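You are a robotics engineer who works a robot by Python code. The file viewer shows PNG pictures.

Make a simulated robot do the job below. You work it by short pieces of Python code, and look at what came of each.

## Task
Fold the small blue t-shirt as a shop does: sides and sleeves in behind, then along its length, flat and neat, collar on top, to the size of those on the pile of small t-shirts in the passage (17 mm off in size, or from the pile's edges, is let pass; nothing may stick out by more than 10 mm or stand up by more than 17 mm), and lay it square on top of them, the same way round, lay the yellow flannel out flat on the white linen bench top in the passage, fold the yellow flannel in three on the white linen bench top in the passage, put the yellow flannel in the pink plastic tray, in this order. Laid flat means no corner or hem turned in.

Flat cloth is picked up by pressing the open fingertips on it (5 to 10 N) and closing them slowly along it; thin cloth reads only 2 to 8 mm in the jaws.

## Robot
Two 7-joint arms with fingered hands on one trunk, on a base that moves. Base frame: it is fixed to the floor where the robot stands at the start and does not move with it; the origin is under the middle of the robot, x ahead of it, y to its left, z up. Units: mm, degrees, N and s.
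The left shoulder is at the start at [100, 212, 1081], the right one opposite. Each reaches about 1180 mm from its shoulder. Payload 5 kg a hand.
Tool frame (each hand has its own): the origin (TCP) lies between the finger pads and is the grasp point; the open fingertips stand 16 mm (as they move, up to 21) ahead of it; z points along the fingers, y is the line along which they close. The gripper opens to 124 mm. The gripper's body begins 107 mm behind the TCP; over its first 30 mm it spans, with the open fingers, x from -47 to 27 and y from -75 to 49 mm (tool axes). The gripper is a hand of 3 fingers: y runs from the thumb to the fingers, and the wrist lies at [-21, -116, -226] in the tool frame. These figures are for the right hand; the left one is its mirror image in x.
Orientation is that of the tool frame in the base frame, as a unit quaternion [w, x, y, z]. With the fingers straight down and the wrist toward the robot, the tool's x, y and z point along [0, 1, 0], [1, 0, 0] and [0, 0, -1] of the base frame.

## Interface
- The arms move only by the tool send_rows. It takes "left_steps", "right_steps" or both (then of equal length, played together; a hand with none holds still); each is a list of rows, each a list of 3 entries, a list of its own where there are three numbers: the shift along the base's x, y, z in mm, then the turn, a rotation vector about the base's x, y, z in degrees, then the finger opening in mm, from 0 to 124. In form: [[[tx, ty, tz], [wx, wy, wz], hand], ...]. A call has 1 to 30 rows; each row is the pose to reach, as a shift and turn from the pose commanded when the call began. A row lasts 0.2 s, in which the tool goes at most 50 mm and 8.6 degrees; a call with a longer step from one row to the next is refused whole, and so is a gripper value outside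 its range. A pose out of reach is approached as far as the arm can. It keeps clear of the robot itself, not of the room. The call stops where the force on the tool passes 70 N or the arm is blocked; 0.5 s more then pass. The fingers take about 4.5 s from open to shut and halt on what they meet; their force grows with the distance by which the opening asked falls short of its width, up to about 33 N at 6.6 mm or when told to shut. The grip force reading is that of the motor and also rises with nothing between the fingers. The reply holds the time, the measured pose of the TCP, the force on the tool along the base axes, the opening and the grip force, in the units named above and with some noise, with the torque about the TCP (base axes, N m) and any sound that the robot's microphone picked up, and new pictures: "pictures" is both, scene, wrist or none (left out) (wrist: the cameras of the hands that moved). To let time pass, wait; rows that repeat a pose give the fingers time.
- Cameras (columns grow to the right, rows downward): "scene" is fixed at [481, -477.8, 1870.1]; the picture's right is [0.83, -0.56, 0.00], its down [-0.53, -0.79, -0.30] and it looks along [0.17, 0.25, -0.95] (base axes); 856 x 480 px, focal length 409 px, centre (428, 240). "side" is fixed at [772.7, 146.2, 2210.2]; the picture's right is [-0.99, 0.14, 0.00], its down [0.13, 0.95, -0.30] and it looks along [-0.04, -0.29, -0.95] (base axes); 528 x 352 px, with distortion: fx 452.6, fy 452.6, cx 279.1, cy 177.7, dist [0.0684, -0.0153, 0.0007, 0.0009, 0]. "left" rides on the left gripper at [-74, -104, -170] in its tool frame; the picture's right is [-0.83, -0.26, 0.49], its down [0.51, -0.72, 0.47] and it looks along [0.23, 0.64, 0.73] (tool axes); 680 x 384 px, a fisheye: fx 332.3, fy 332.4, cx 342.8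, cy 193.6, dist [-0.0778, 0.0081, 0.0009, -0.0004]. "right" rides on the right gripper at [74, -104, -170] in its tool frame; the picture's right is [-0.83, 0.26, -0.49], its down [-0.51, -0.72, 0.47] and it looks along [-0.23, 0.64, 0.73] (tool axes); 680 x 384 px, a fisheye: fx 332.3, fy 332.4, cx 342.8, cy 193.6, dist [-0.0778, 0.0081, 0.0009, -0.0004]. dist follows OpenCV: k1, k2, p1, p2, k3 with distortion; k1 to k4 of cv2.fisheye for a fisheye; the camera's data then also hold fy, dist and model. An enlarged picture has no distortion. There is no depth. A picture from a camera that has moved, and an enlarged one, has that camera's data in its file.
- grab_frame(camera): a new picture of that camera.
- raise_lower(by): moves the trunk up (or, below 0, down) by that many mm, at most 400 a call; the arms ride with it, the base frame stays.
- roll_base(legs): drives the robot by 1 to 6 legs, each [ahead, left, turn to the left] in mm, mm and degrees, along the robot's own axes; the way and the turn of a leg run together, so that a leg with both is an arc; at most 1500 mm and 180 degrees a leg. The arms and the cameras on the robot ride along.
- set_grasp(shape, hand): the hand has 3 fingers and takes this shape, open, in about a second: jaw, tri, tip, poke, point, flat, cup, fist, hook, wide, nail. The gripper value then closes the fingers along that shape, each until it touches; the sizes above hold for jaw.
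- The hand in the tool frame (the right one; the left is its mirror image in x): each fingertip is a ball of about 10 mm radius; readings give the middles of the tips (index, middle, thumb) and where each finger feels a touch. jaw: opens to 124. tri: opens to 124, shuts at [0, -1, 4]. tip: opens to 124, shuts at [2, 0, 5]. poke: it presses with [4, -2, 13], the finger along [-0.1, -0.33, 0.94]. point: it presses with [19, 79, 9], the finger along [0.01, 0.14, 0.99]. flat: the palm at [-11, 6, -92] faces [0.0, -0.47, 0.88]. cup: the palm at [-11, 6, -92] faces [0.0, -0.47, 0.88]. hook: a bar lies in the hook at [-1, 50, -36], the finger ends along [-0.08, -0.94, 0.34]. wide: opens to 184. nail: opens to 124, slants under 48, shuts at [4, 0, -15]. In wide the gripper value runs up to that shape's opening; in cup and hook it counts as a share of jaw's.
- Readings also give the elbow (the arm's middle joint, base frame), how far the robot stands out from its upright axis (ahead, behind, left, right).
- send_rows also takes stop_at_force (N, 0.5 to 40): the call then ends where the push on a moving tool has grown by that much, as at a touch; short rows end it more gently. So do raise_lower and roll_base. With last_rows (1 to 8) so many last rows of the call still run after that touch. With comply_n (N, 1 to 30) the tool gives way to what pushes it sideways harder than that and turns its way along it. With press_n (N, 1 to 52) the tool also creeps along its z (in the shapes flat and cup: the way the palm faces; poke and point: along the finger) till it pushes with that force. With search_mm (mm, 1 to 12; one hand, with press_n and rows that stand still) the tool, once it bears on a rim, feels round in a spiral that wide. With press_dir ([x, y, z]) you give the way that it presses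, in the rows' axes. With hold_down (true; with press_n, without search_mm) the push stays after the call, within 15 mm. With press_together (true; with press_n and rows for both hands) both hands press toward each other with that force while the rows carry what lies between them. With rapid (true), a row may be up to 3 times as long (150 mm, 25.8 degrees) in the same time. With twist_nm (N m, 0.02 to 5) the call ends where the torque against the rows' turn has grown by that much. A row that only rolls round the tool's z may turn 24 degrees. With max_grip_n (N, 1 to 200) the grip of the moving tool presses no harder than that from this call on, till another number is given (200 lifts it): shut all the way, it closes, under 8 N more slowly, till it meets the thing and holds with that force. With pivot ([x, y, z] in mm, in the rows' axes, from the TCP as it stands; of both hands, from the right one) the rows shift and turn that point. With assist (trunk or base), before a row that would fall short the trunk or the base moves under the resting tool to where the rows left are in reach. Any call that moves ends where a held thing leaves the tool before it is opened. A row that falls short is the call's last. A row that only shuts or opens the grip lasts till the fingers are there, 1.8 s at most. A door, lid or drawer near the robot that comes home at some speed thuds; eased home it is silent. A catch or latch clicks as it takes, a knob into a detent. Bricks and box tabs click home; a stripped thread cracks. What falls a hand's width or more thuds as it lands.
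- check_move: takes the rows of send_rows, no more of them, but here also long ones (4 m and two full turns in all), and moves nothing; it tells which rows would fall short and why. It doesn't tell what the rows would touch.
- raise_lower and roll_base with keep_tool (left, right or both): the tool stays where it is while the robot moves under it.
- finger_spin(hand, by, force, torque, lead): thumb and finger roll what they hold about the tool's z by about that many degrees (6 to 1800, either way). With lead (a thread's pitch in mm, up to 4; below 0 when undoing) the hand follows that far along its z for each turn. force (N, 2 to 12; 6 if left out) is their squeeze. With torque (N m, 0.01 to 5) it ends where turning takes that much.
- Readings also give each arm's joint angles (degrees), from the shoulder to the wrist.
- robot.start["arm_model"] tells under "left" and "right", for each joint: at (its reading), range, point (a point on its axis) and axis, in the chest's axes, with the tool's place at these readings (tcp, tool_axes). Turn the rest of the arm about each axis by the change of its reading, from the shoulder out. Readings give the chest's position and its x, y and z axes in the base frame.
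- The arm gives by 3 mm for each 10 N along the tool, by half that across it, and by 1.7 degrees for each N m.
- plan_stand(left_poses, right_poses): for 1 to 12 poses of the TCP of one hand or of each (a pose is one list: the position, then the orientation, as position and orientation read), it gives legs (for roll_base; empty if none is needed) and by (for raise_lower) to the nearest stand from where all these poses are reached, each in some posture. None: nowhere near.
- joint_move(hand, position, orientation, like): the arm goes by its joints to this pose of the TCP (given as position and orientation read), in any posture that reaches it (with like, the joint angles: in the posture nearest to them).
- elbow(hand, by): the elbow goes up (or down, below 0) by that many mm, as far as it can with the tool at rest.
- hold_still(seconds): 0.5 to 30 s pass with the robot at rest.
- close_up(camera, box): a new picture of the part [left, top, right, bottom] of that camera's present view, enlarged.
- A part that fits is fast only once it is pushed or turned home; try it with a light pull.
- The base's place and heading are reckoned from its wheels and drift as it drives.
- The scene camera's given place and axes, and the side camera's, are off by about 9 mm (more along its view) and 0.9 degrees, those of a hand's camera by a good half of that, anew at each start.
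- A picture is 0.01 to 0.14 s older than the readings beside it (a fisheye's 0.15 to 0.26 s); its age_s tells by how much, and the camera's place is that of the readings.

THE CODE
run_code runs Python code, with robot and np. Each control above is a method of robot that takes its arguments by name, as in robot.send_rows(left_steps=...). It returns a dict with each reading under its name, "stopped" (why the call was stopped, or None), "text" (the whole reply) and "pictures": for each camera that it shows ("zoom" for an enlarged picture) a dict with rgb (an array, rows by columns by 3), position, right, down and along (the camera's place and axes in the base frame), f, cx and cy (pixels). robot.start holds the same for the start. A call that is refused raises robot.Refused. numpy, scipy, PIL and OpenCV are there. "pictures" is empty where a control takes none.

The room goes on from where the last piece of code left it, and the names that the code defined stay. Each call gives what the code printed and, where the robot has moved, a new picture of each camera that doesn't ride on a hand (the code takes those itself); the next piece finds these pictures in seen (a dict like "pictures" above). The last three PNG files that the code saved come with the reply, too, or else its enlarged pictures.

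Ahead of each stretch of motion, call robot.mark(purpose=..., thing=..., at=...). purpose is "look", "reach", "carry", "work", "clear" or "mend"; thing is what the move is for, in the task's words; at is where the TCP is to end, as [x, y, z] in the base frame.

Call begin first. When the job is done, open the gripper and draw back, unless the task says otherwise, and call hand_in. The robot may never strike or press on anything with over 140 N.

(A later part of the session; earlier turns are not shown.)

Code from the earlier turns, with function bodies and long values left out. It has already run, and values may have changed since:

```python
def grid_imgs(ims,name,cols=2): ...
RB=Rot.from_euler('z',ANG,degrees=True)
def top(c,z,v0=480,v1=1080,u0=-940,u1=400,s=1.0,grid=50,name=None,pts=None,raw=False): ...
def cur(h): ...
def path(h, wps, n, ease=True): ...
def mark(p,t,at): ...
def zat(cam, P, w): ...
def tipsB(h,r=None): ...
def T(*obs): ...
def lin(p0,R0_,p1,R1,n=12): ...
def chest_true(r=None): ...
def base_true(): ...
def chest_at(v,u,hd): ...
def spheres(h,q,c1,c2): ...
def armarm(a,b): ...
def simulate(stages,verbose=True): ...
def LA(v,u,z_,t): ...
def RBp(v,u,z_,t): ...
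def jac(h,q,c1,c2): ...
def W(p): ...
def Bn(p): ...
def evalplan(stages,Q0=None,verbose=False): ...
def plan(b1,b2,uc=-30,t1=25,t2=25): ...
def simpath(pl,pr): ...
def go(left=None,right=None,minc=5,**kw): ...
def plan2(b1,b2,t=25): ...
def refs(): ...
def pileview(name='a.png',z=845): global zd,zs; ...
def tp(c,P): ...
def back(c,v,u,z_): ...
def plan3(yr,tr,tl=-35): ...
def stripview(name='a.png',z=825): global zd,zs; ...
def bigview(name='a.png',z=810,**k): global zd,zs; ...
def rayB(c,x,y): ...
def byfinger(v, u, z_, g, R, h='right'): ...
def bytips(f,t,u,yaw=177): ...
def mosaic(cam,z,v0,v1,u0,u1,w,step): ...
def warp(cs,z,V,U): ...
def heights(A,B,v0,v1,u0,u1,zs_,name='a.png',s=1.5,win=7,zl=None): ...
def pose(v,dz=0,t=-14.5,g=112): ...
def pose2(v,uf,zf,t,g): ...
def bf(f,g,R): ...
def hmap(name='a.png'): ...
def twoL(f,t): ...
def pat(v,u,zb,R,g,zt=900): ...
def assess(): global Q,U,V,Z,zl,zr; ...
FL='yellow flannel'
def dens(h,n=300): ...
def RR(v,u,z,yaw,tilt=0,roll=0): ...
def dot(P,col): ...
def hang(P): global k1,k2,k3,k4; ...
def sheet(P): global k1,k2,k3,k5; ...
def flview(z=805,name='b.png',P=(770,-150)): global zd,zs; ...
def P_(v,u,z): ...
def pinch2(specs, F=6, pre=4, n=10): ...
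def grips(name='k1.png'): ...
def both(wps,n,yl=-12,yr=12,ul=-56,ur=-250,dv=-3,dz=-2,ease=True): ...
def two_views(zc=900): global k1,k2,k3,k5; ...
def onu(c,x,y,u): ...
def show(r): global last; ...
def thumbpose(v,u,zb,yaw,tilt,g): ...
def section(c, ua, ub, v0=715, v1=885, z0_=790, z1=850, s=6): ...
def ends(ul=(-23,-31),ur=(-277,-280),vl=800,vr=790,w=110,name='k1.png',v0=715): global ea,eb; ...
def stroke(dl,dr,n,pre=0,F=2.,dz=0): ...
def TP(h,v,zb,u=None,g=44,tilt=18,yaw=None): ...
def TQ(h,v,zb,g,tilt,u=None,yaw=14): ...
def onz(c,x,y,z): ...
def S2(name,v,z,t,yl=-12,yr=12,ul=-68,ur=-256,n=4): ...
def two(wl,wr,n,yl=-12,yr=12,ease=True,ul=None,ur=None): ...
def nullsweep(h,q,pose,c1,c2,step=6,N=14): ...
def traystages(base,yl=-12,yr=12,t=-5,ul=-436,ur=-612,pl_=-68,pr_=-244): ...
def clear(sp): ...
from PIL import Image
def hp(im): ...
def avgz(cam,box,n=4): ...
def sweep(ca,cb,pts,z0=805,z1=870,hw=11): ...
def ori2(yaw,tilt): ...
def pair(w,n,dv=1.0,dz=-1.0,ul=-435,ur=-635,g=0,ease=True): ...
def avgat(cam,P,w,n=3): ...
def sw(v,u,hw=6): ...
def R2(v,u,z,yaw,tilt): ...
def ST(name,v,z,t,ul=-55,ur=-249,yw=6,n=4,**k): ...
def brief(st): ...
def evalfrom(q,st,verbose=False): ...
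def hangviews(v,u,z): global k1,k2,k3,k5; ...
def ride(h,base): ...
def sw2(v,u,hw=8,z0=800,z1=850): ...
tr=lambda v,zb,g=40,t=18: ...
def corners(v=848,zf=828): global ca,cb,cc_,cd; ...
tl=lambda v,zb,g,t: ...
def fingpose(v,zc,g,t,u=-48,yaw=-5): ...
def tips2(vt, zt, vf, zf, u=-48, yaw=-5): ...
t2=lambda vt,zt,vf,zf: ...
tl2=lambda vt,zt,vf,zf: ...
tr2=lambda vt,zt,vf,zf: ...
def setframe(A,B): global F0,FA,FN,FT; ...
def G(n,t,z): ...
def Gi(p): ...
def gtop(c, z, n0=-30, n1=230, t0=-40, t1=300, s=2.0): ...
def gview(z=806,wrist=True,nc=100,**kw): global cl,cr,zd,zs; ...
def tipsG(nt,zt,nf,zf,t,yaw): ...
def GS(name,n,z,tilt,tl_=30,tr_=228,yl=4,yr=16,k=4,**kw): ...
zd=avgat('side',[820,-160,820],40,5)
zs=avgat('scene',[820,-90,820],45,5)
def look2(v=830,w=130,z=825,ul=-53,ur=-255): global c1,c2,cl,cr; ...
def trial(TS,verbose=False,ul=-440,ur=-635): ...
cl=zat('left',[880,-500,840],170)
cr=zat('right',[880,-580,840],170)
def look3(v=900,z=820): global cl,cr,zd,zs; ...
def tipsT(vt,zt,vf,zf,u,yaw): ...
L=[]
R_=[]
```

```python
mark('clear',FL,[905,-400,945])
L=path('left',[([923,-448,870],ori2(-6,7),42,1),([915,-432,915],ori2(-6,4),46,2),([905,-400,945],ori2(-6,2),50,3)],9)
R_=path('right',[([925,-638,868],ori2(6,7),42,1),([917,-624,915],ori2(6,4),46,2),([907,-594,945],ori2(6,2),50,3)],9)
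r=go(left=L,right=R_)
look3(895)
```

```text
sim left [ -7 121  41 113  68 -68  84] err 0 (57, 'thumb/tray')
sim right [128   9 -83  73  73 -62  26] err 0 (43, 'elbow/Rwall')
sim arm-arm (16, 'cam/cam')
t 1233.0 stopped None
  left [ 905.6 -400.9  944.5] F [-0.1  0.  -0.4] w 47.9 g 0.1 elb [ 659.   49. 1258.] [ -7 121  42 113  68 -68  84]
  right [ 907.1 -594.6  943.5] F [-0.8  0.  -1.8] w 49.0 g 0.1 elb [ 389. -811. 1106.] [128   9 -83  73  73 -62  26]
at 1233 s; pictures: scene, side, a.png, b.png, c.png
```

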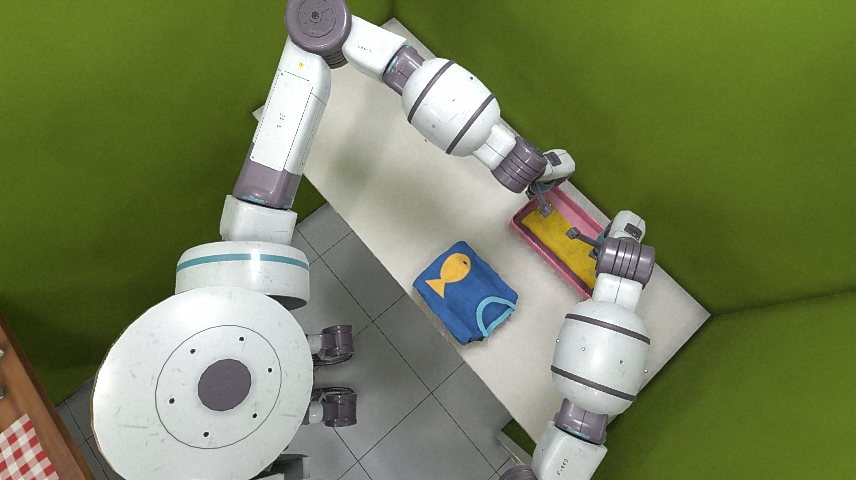

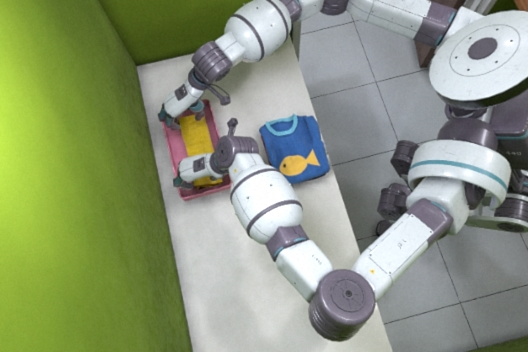

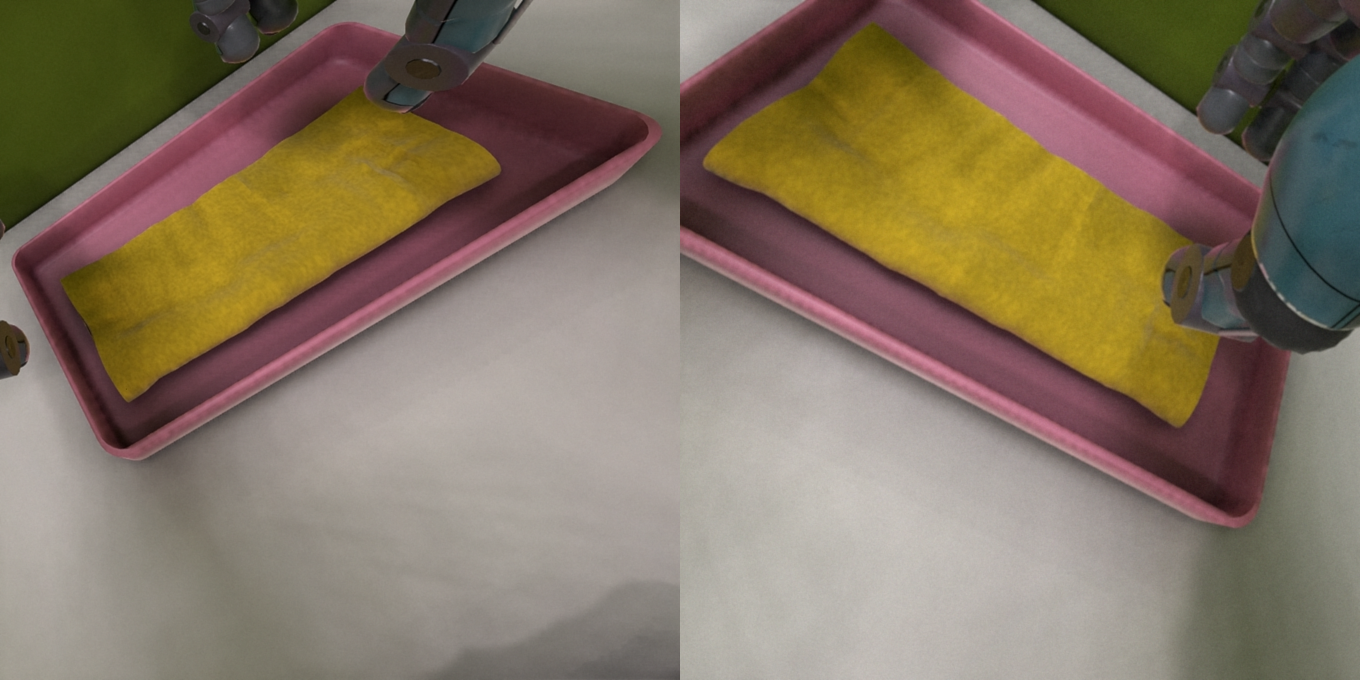

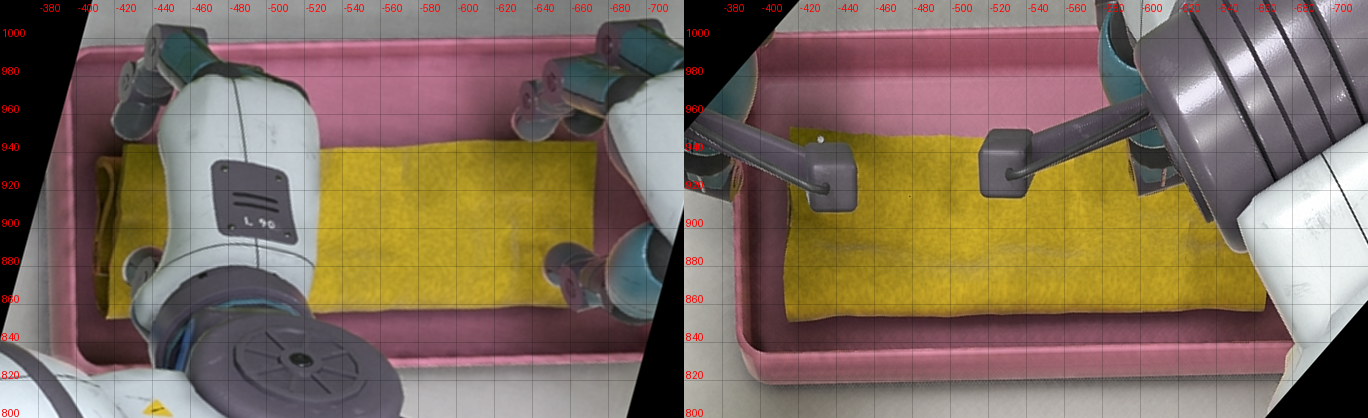

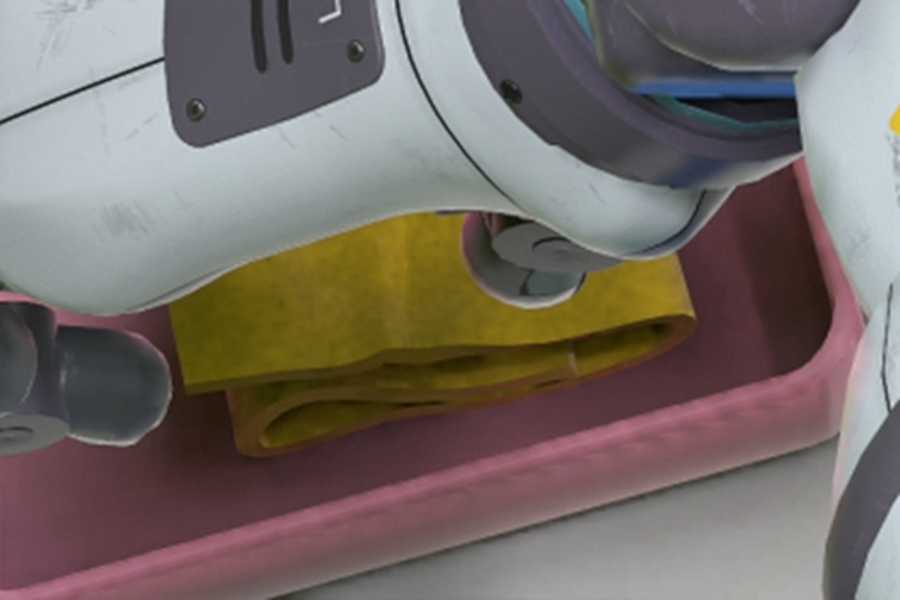

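```python
zs=avgat('scene',[600,-460,850],85,4);zd=avgat('side',[600,-460,850],60,4)
Image.fromarray(zs['rgb']).save('a.png')
grid_imgs([top(c,862,v0=460,v1=740,u0=-620,u1=-300,s=2.1,grid=20) for c in(zd,zs)],'b.png')
e=avgat('side',[600,-370,840],40,4);Image.fromarray(e['rgb']).resize((900,600),Image.BICUBIC).save('c.png')
```

```text
at 1233 s; pictures: a.png, b.png, c.png
```

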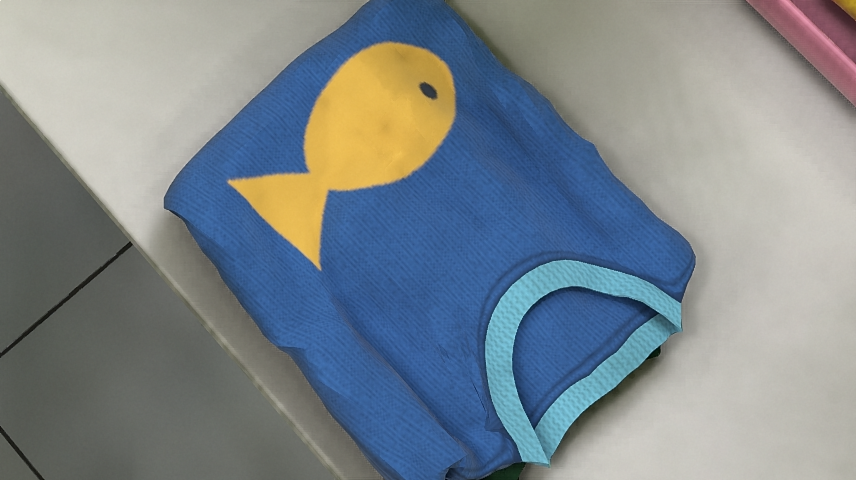

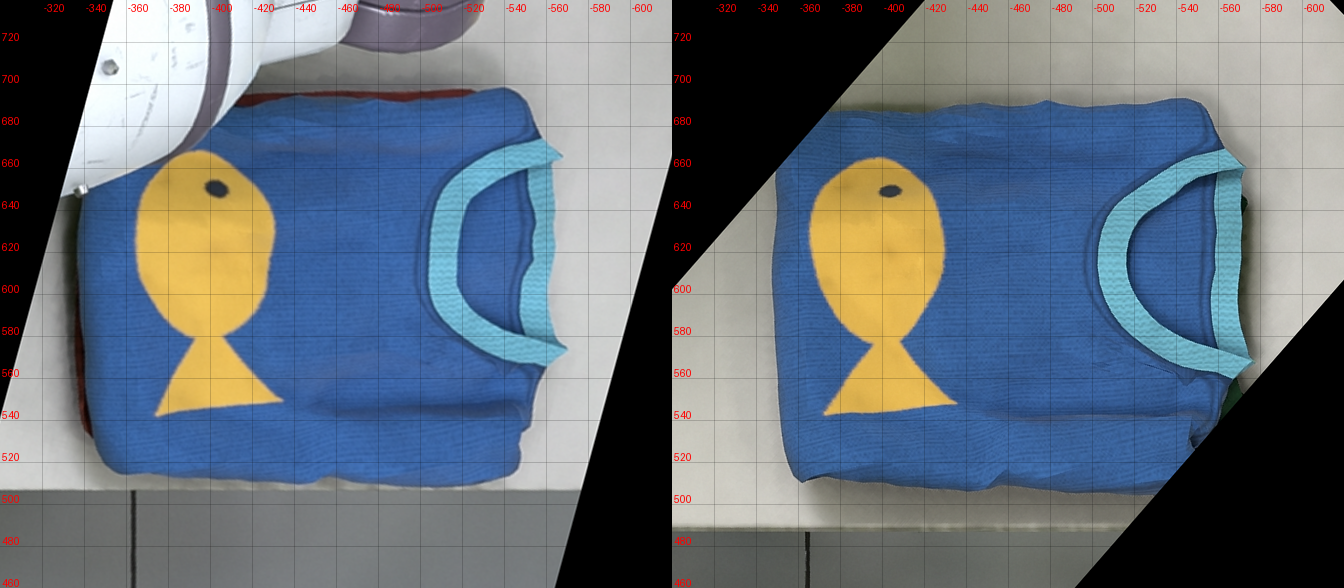

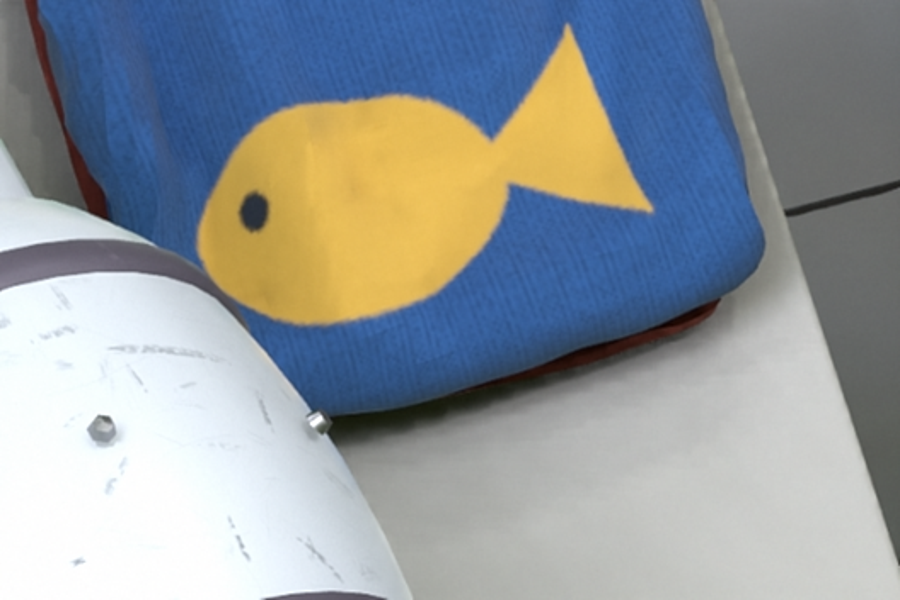

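```python
mark('clear',FL,[865,-320,1000])
L=path('left',[([865,-320,1000],ori2(-6,3),60,1)],6)
R_=path('right',[([867,-516,1000],ori2(6,3),60,1)],6)
r=go(left=L,right=R_,minc=15)
look3(895)
```

```text
sim left [  5 109  41 122  69 -78  77] err 0 (99, 'knuck/back')
sim right [133   8 -82  83  72 -67  37] err 0 (47, 'elbow/Rwall')
sim arm-arm (21, 'cam/cam')
t 1235.2 stopped None
  left [ 865.1 -319.9  999.4] F [ 0.1  0.2 -0.6] w 58.0 g 0.0 elb [ 615.  139. 1220.] [  5 109  40 122  69 -77  76]
  right [ 866.2 -514.2  999.9] F [-1.1  0.1 -1.9] w 59.1 g 0.1 elb [ 389. -804. 1142.] [133   8 -82  83  72 -67  38]
at 1235 s; pictures: scene, side, a.png, b.png, c.png
```

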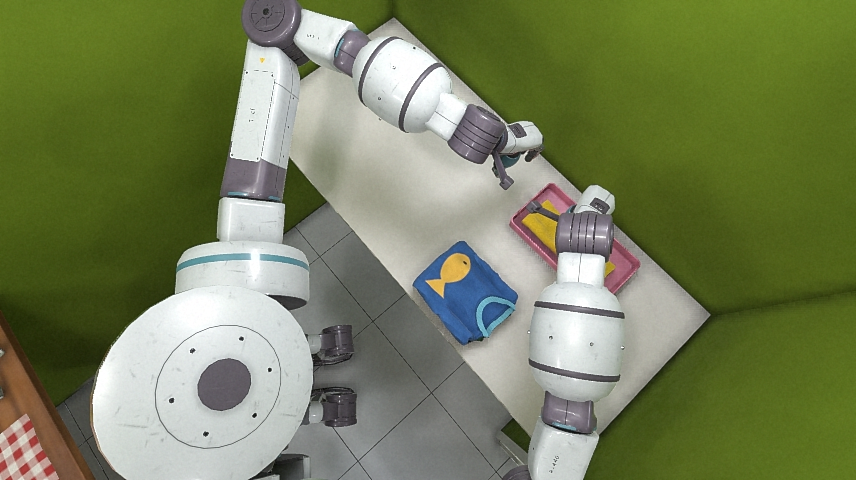

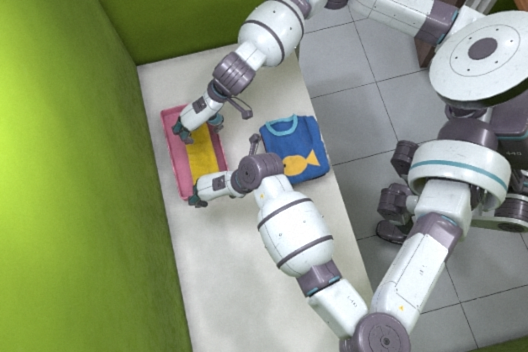

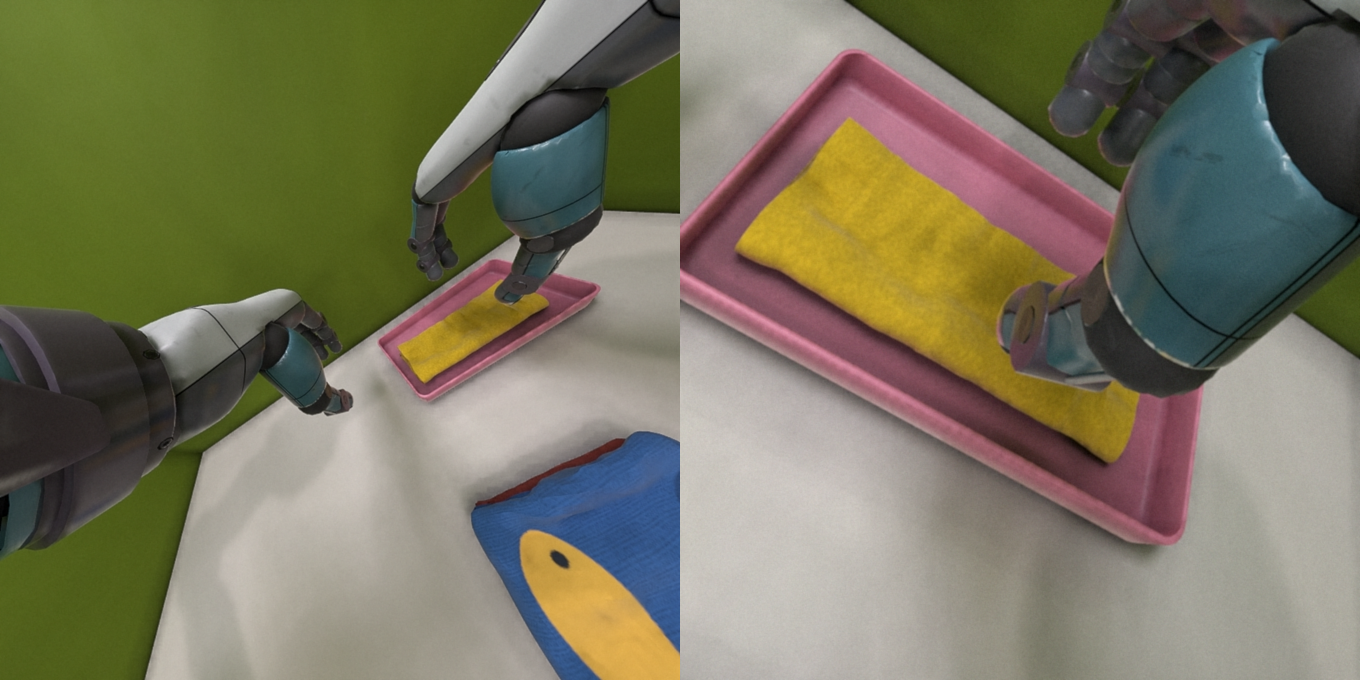

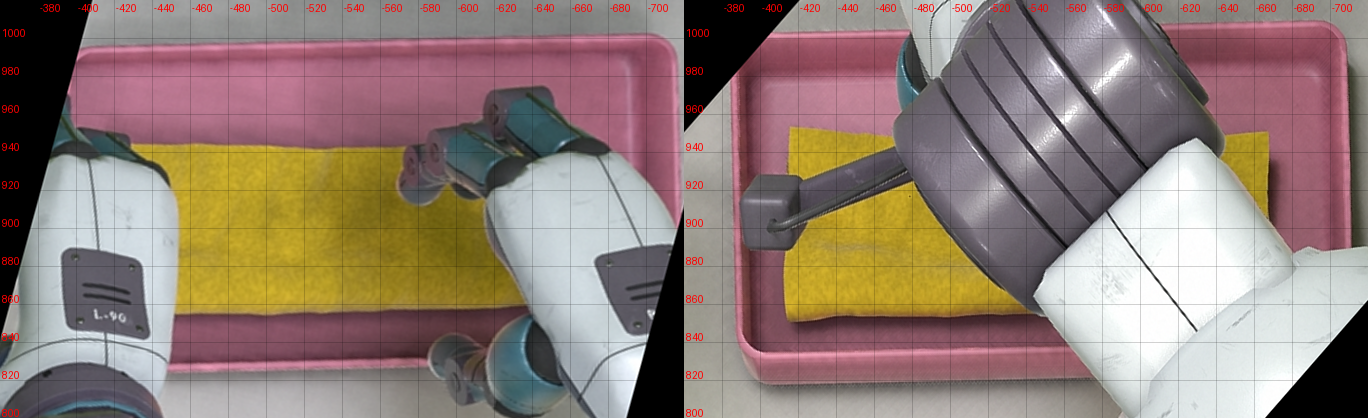

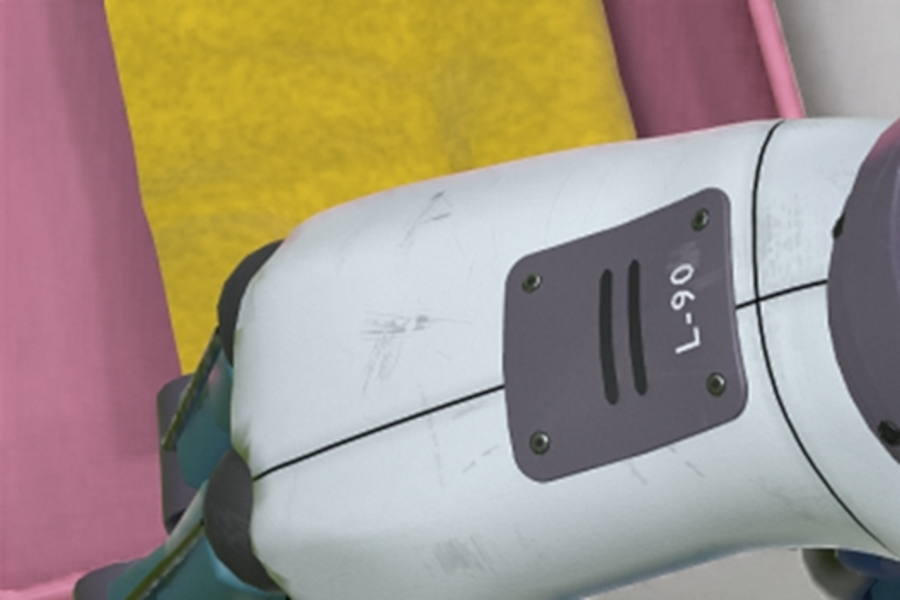

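Request:
hand_in()

```text
Handed in.
```

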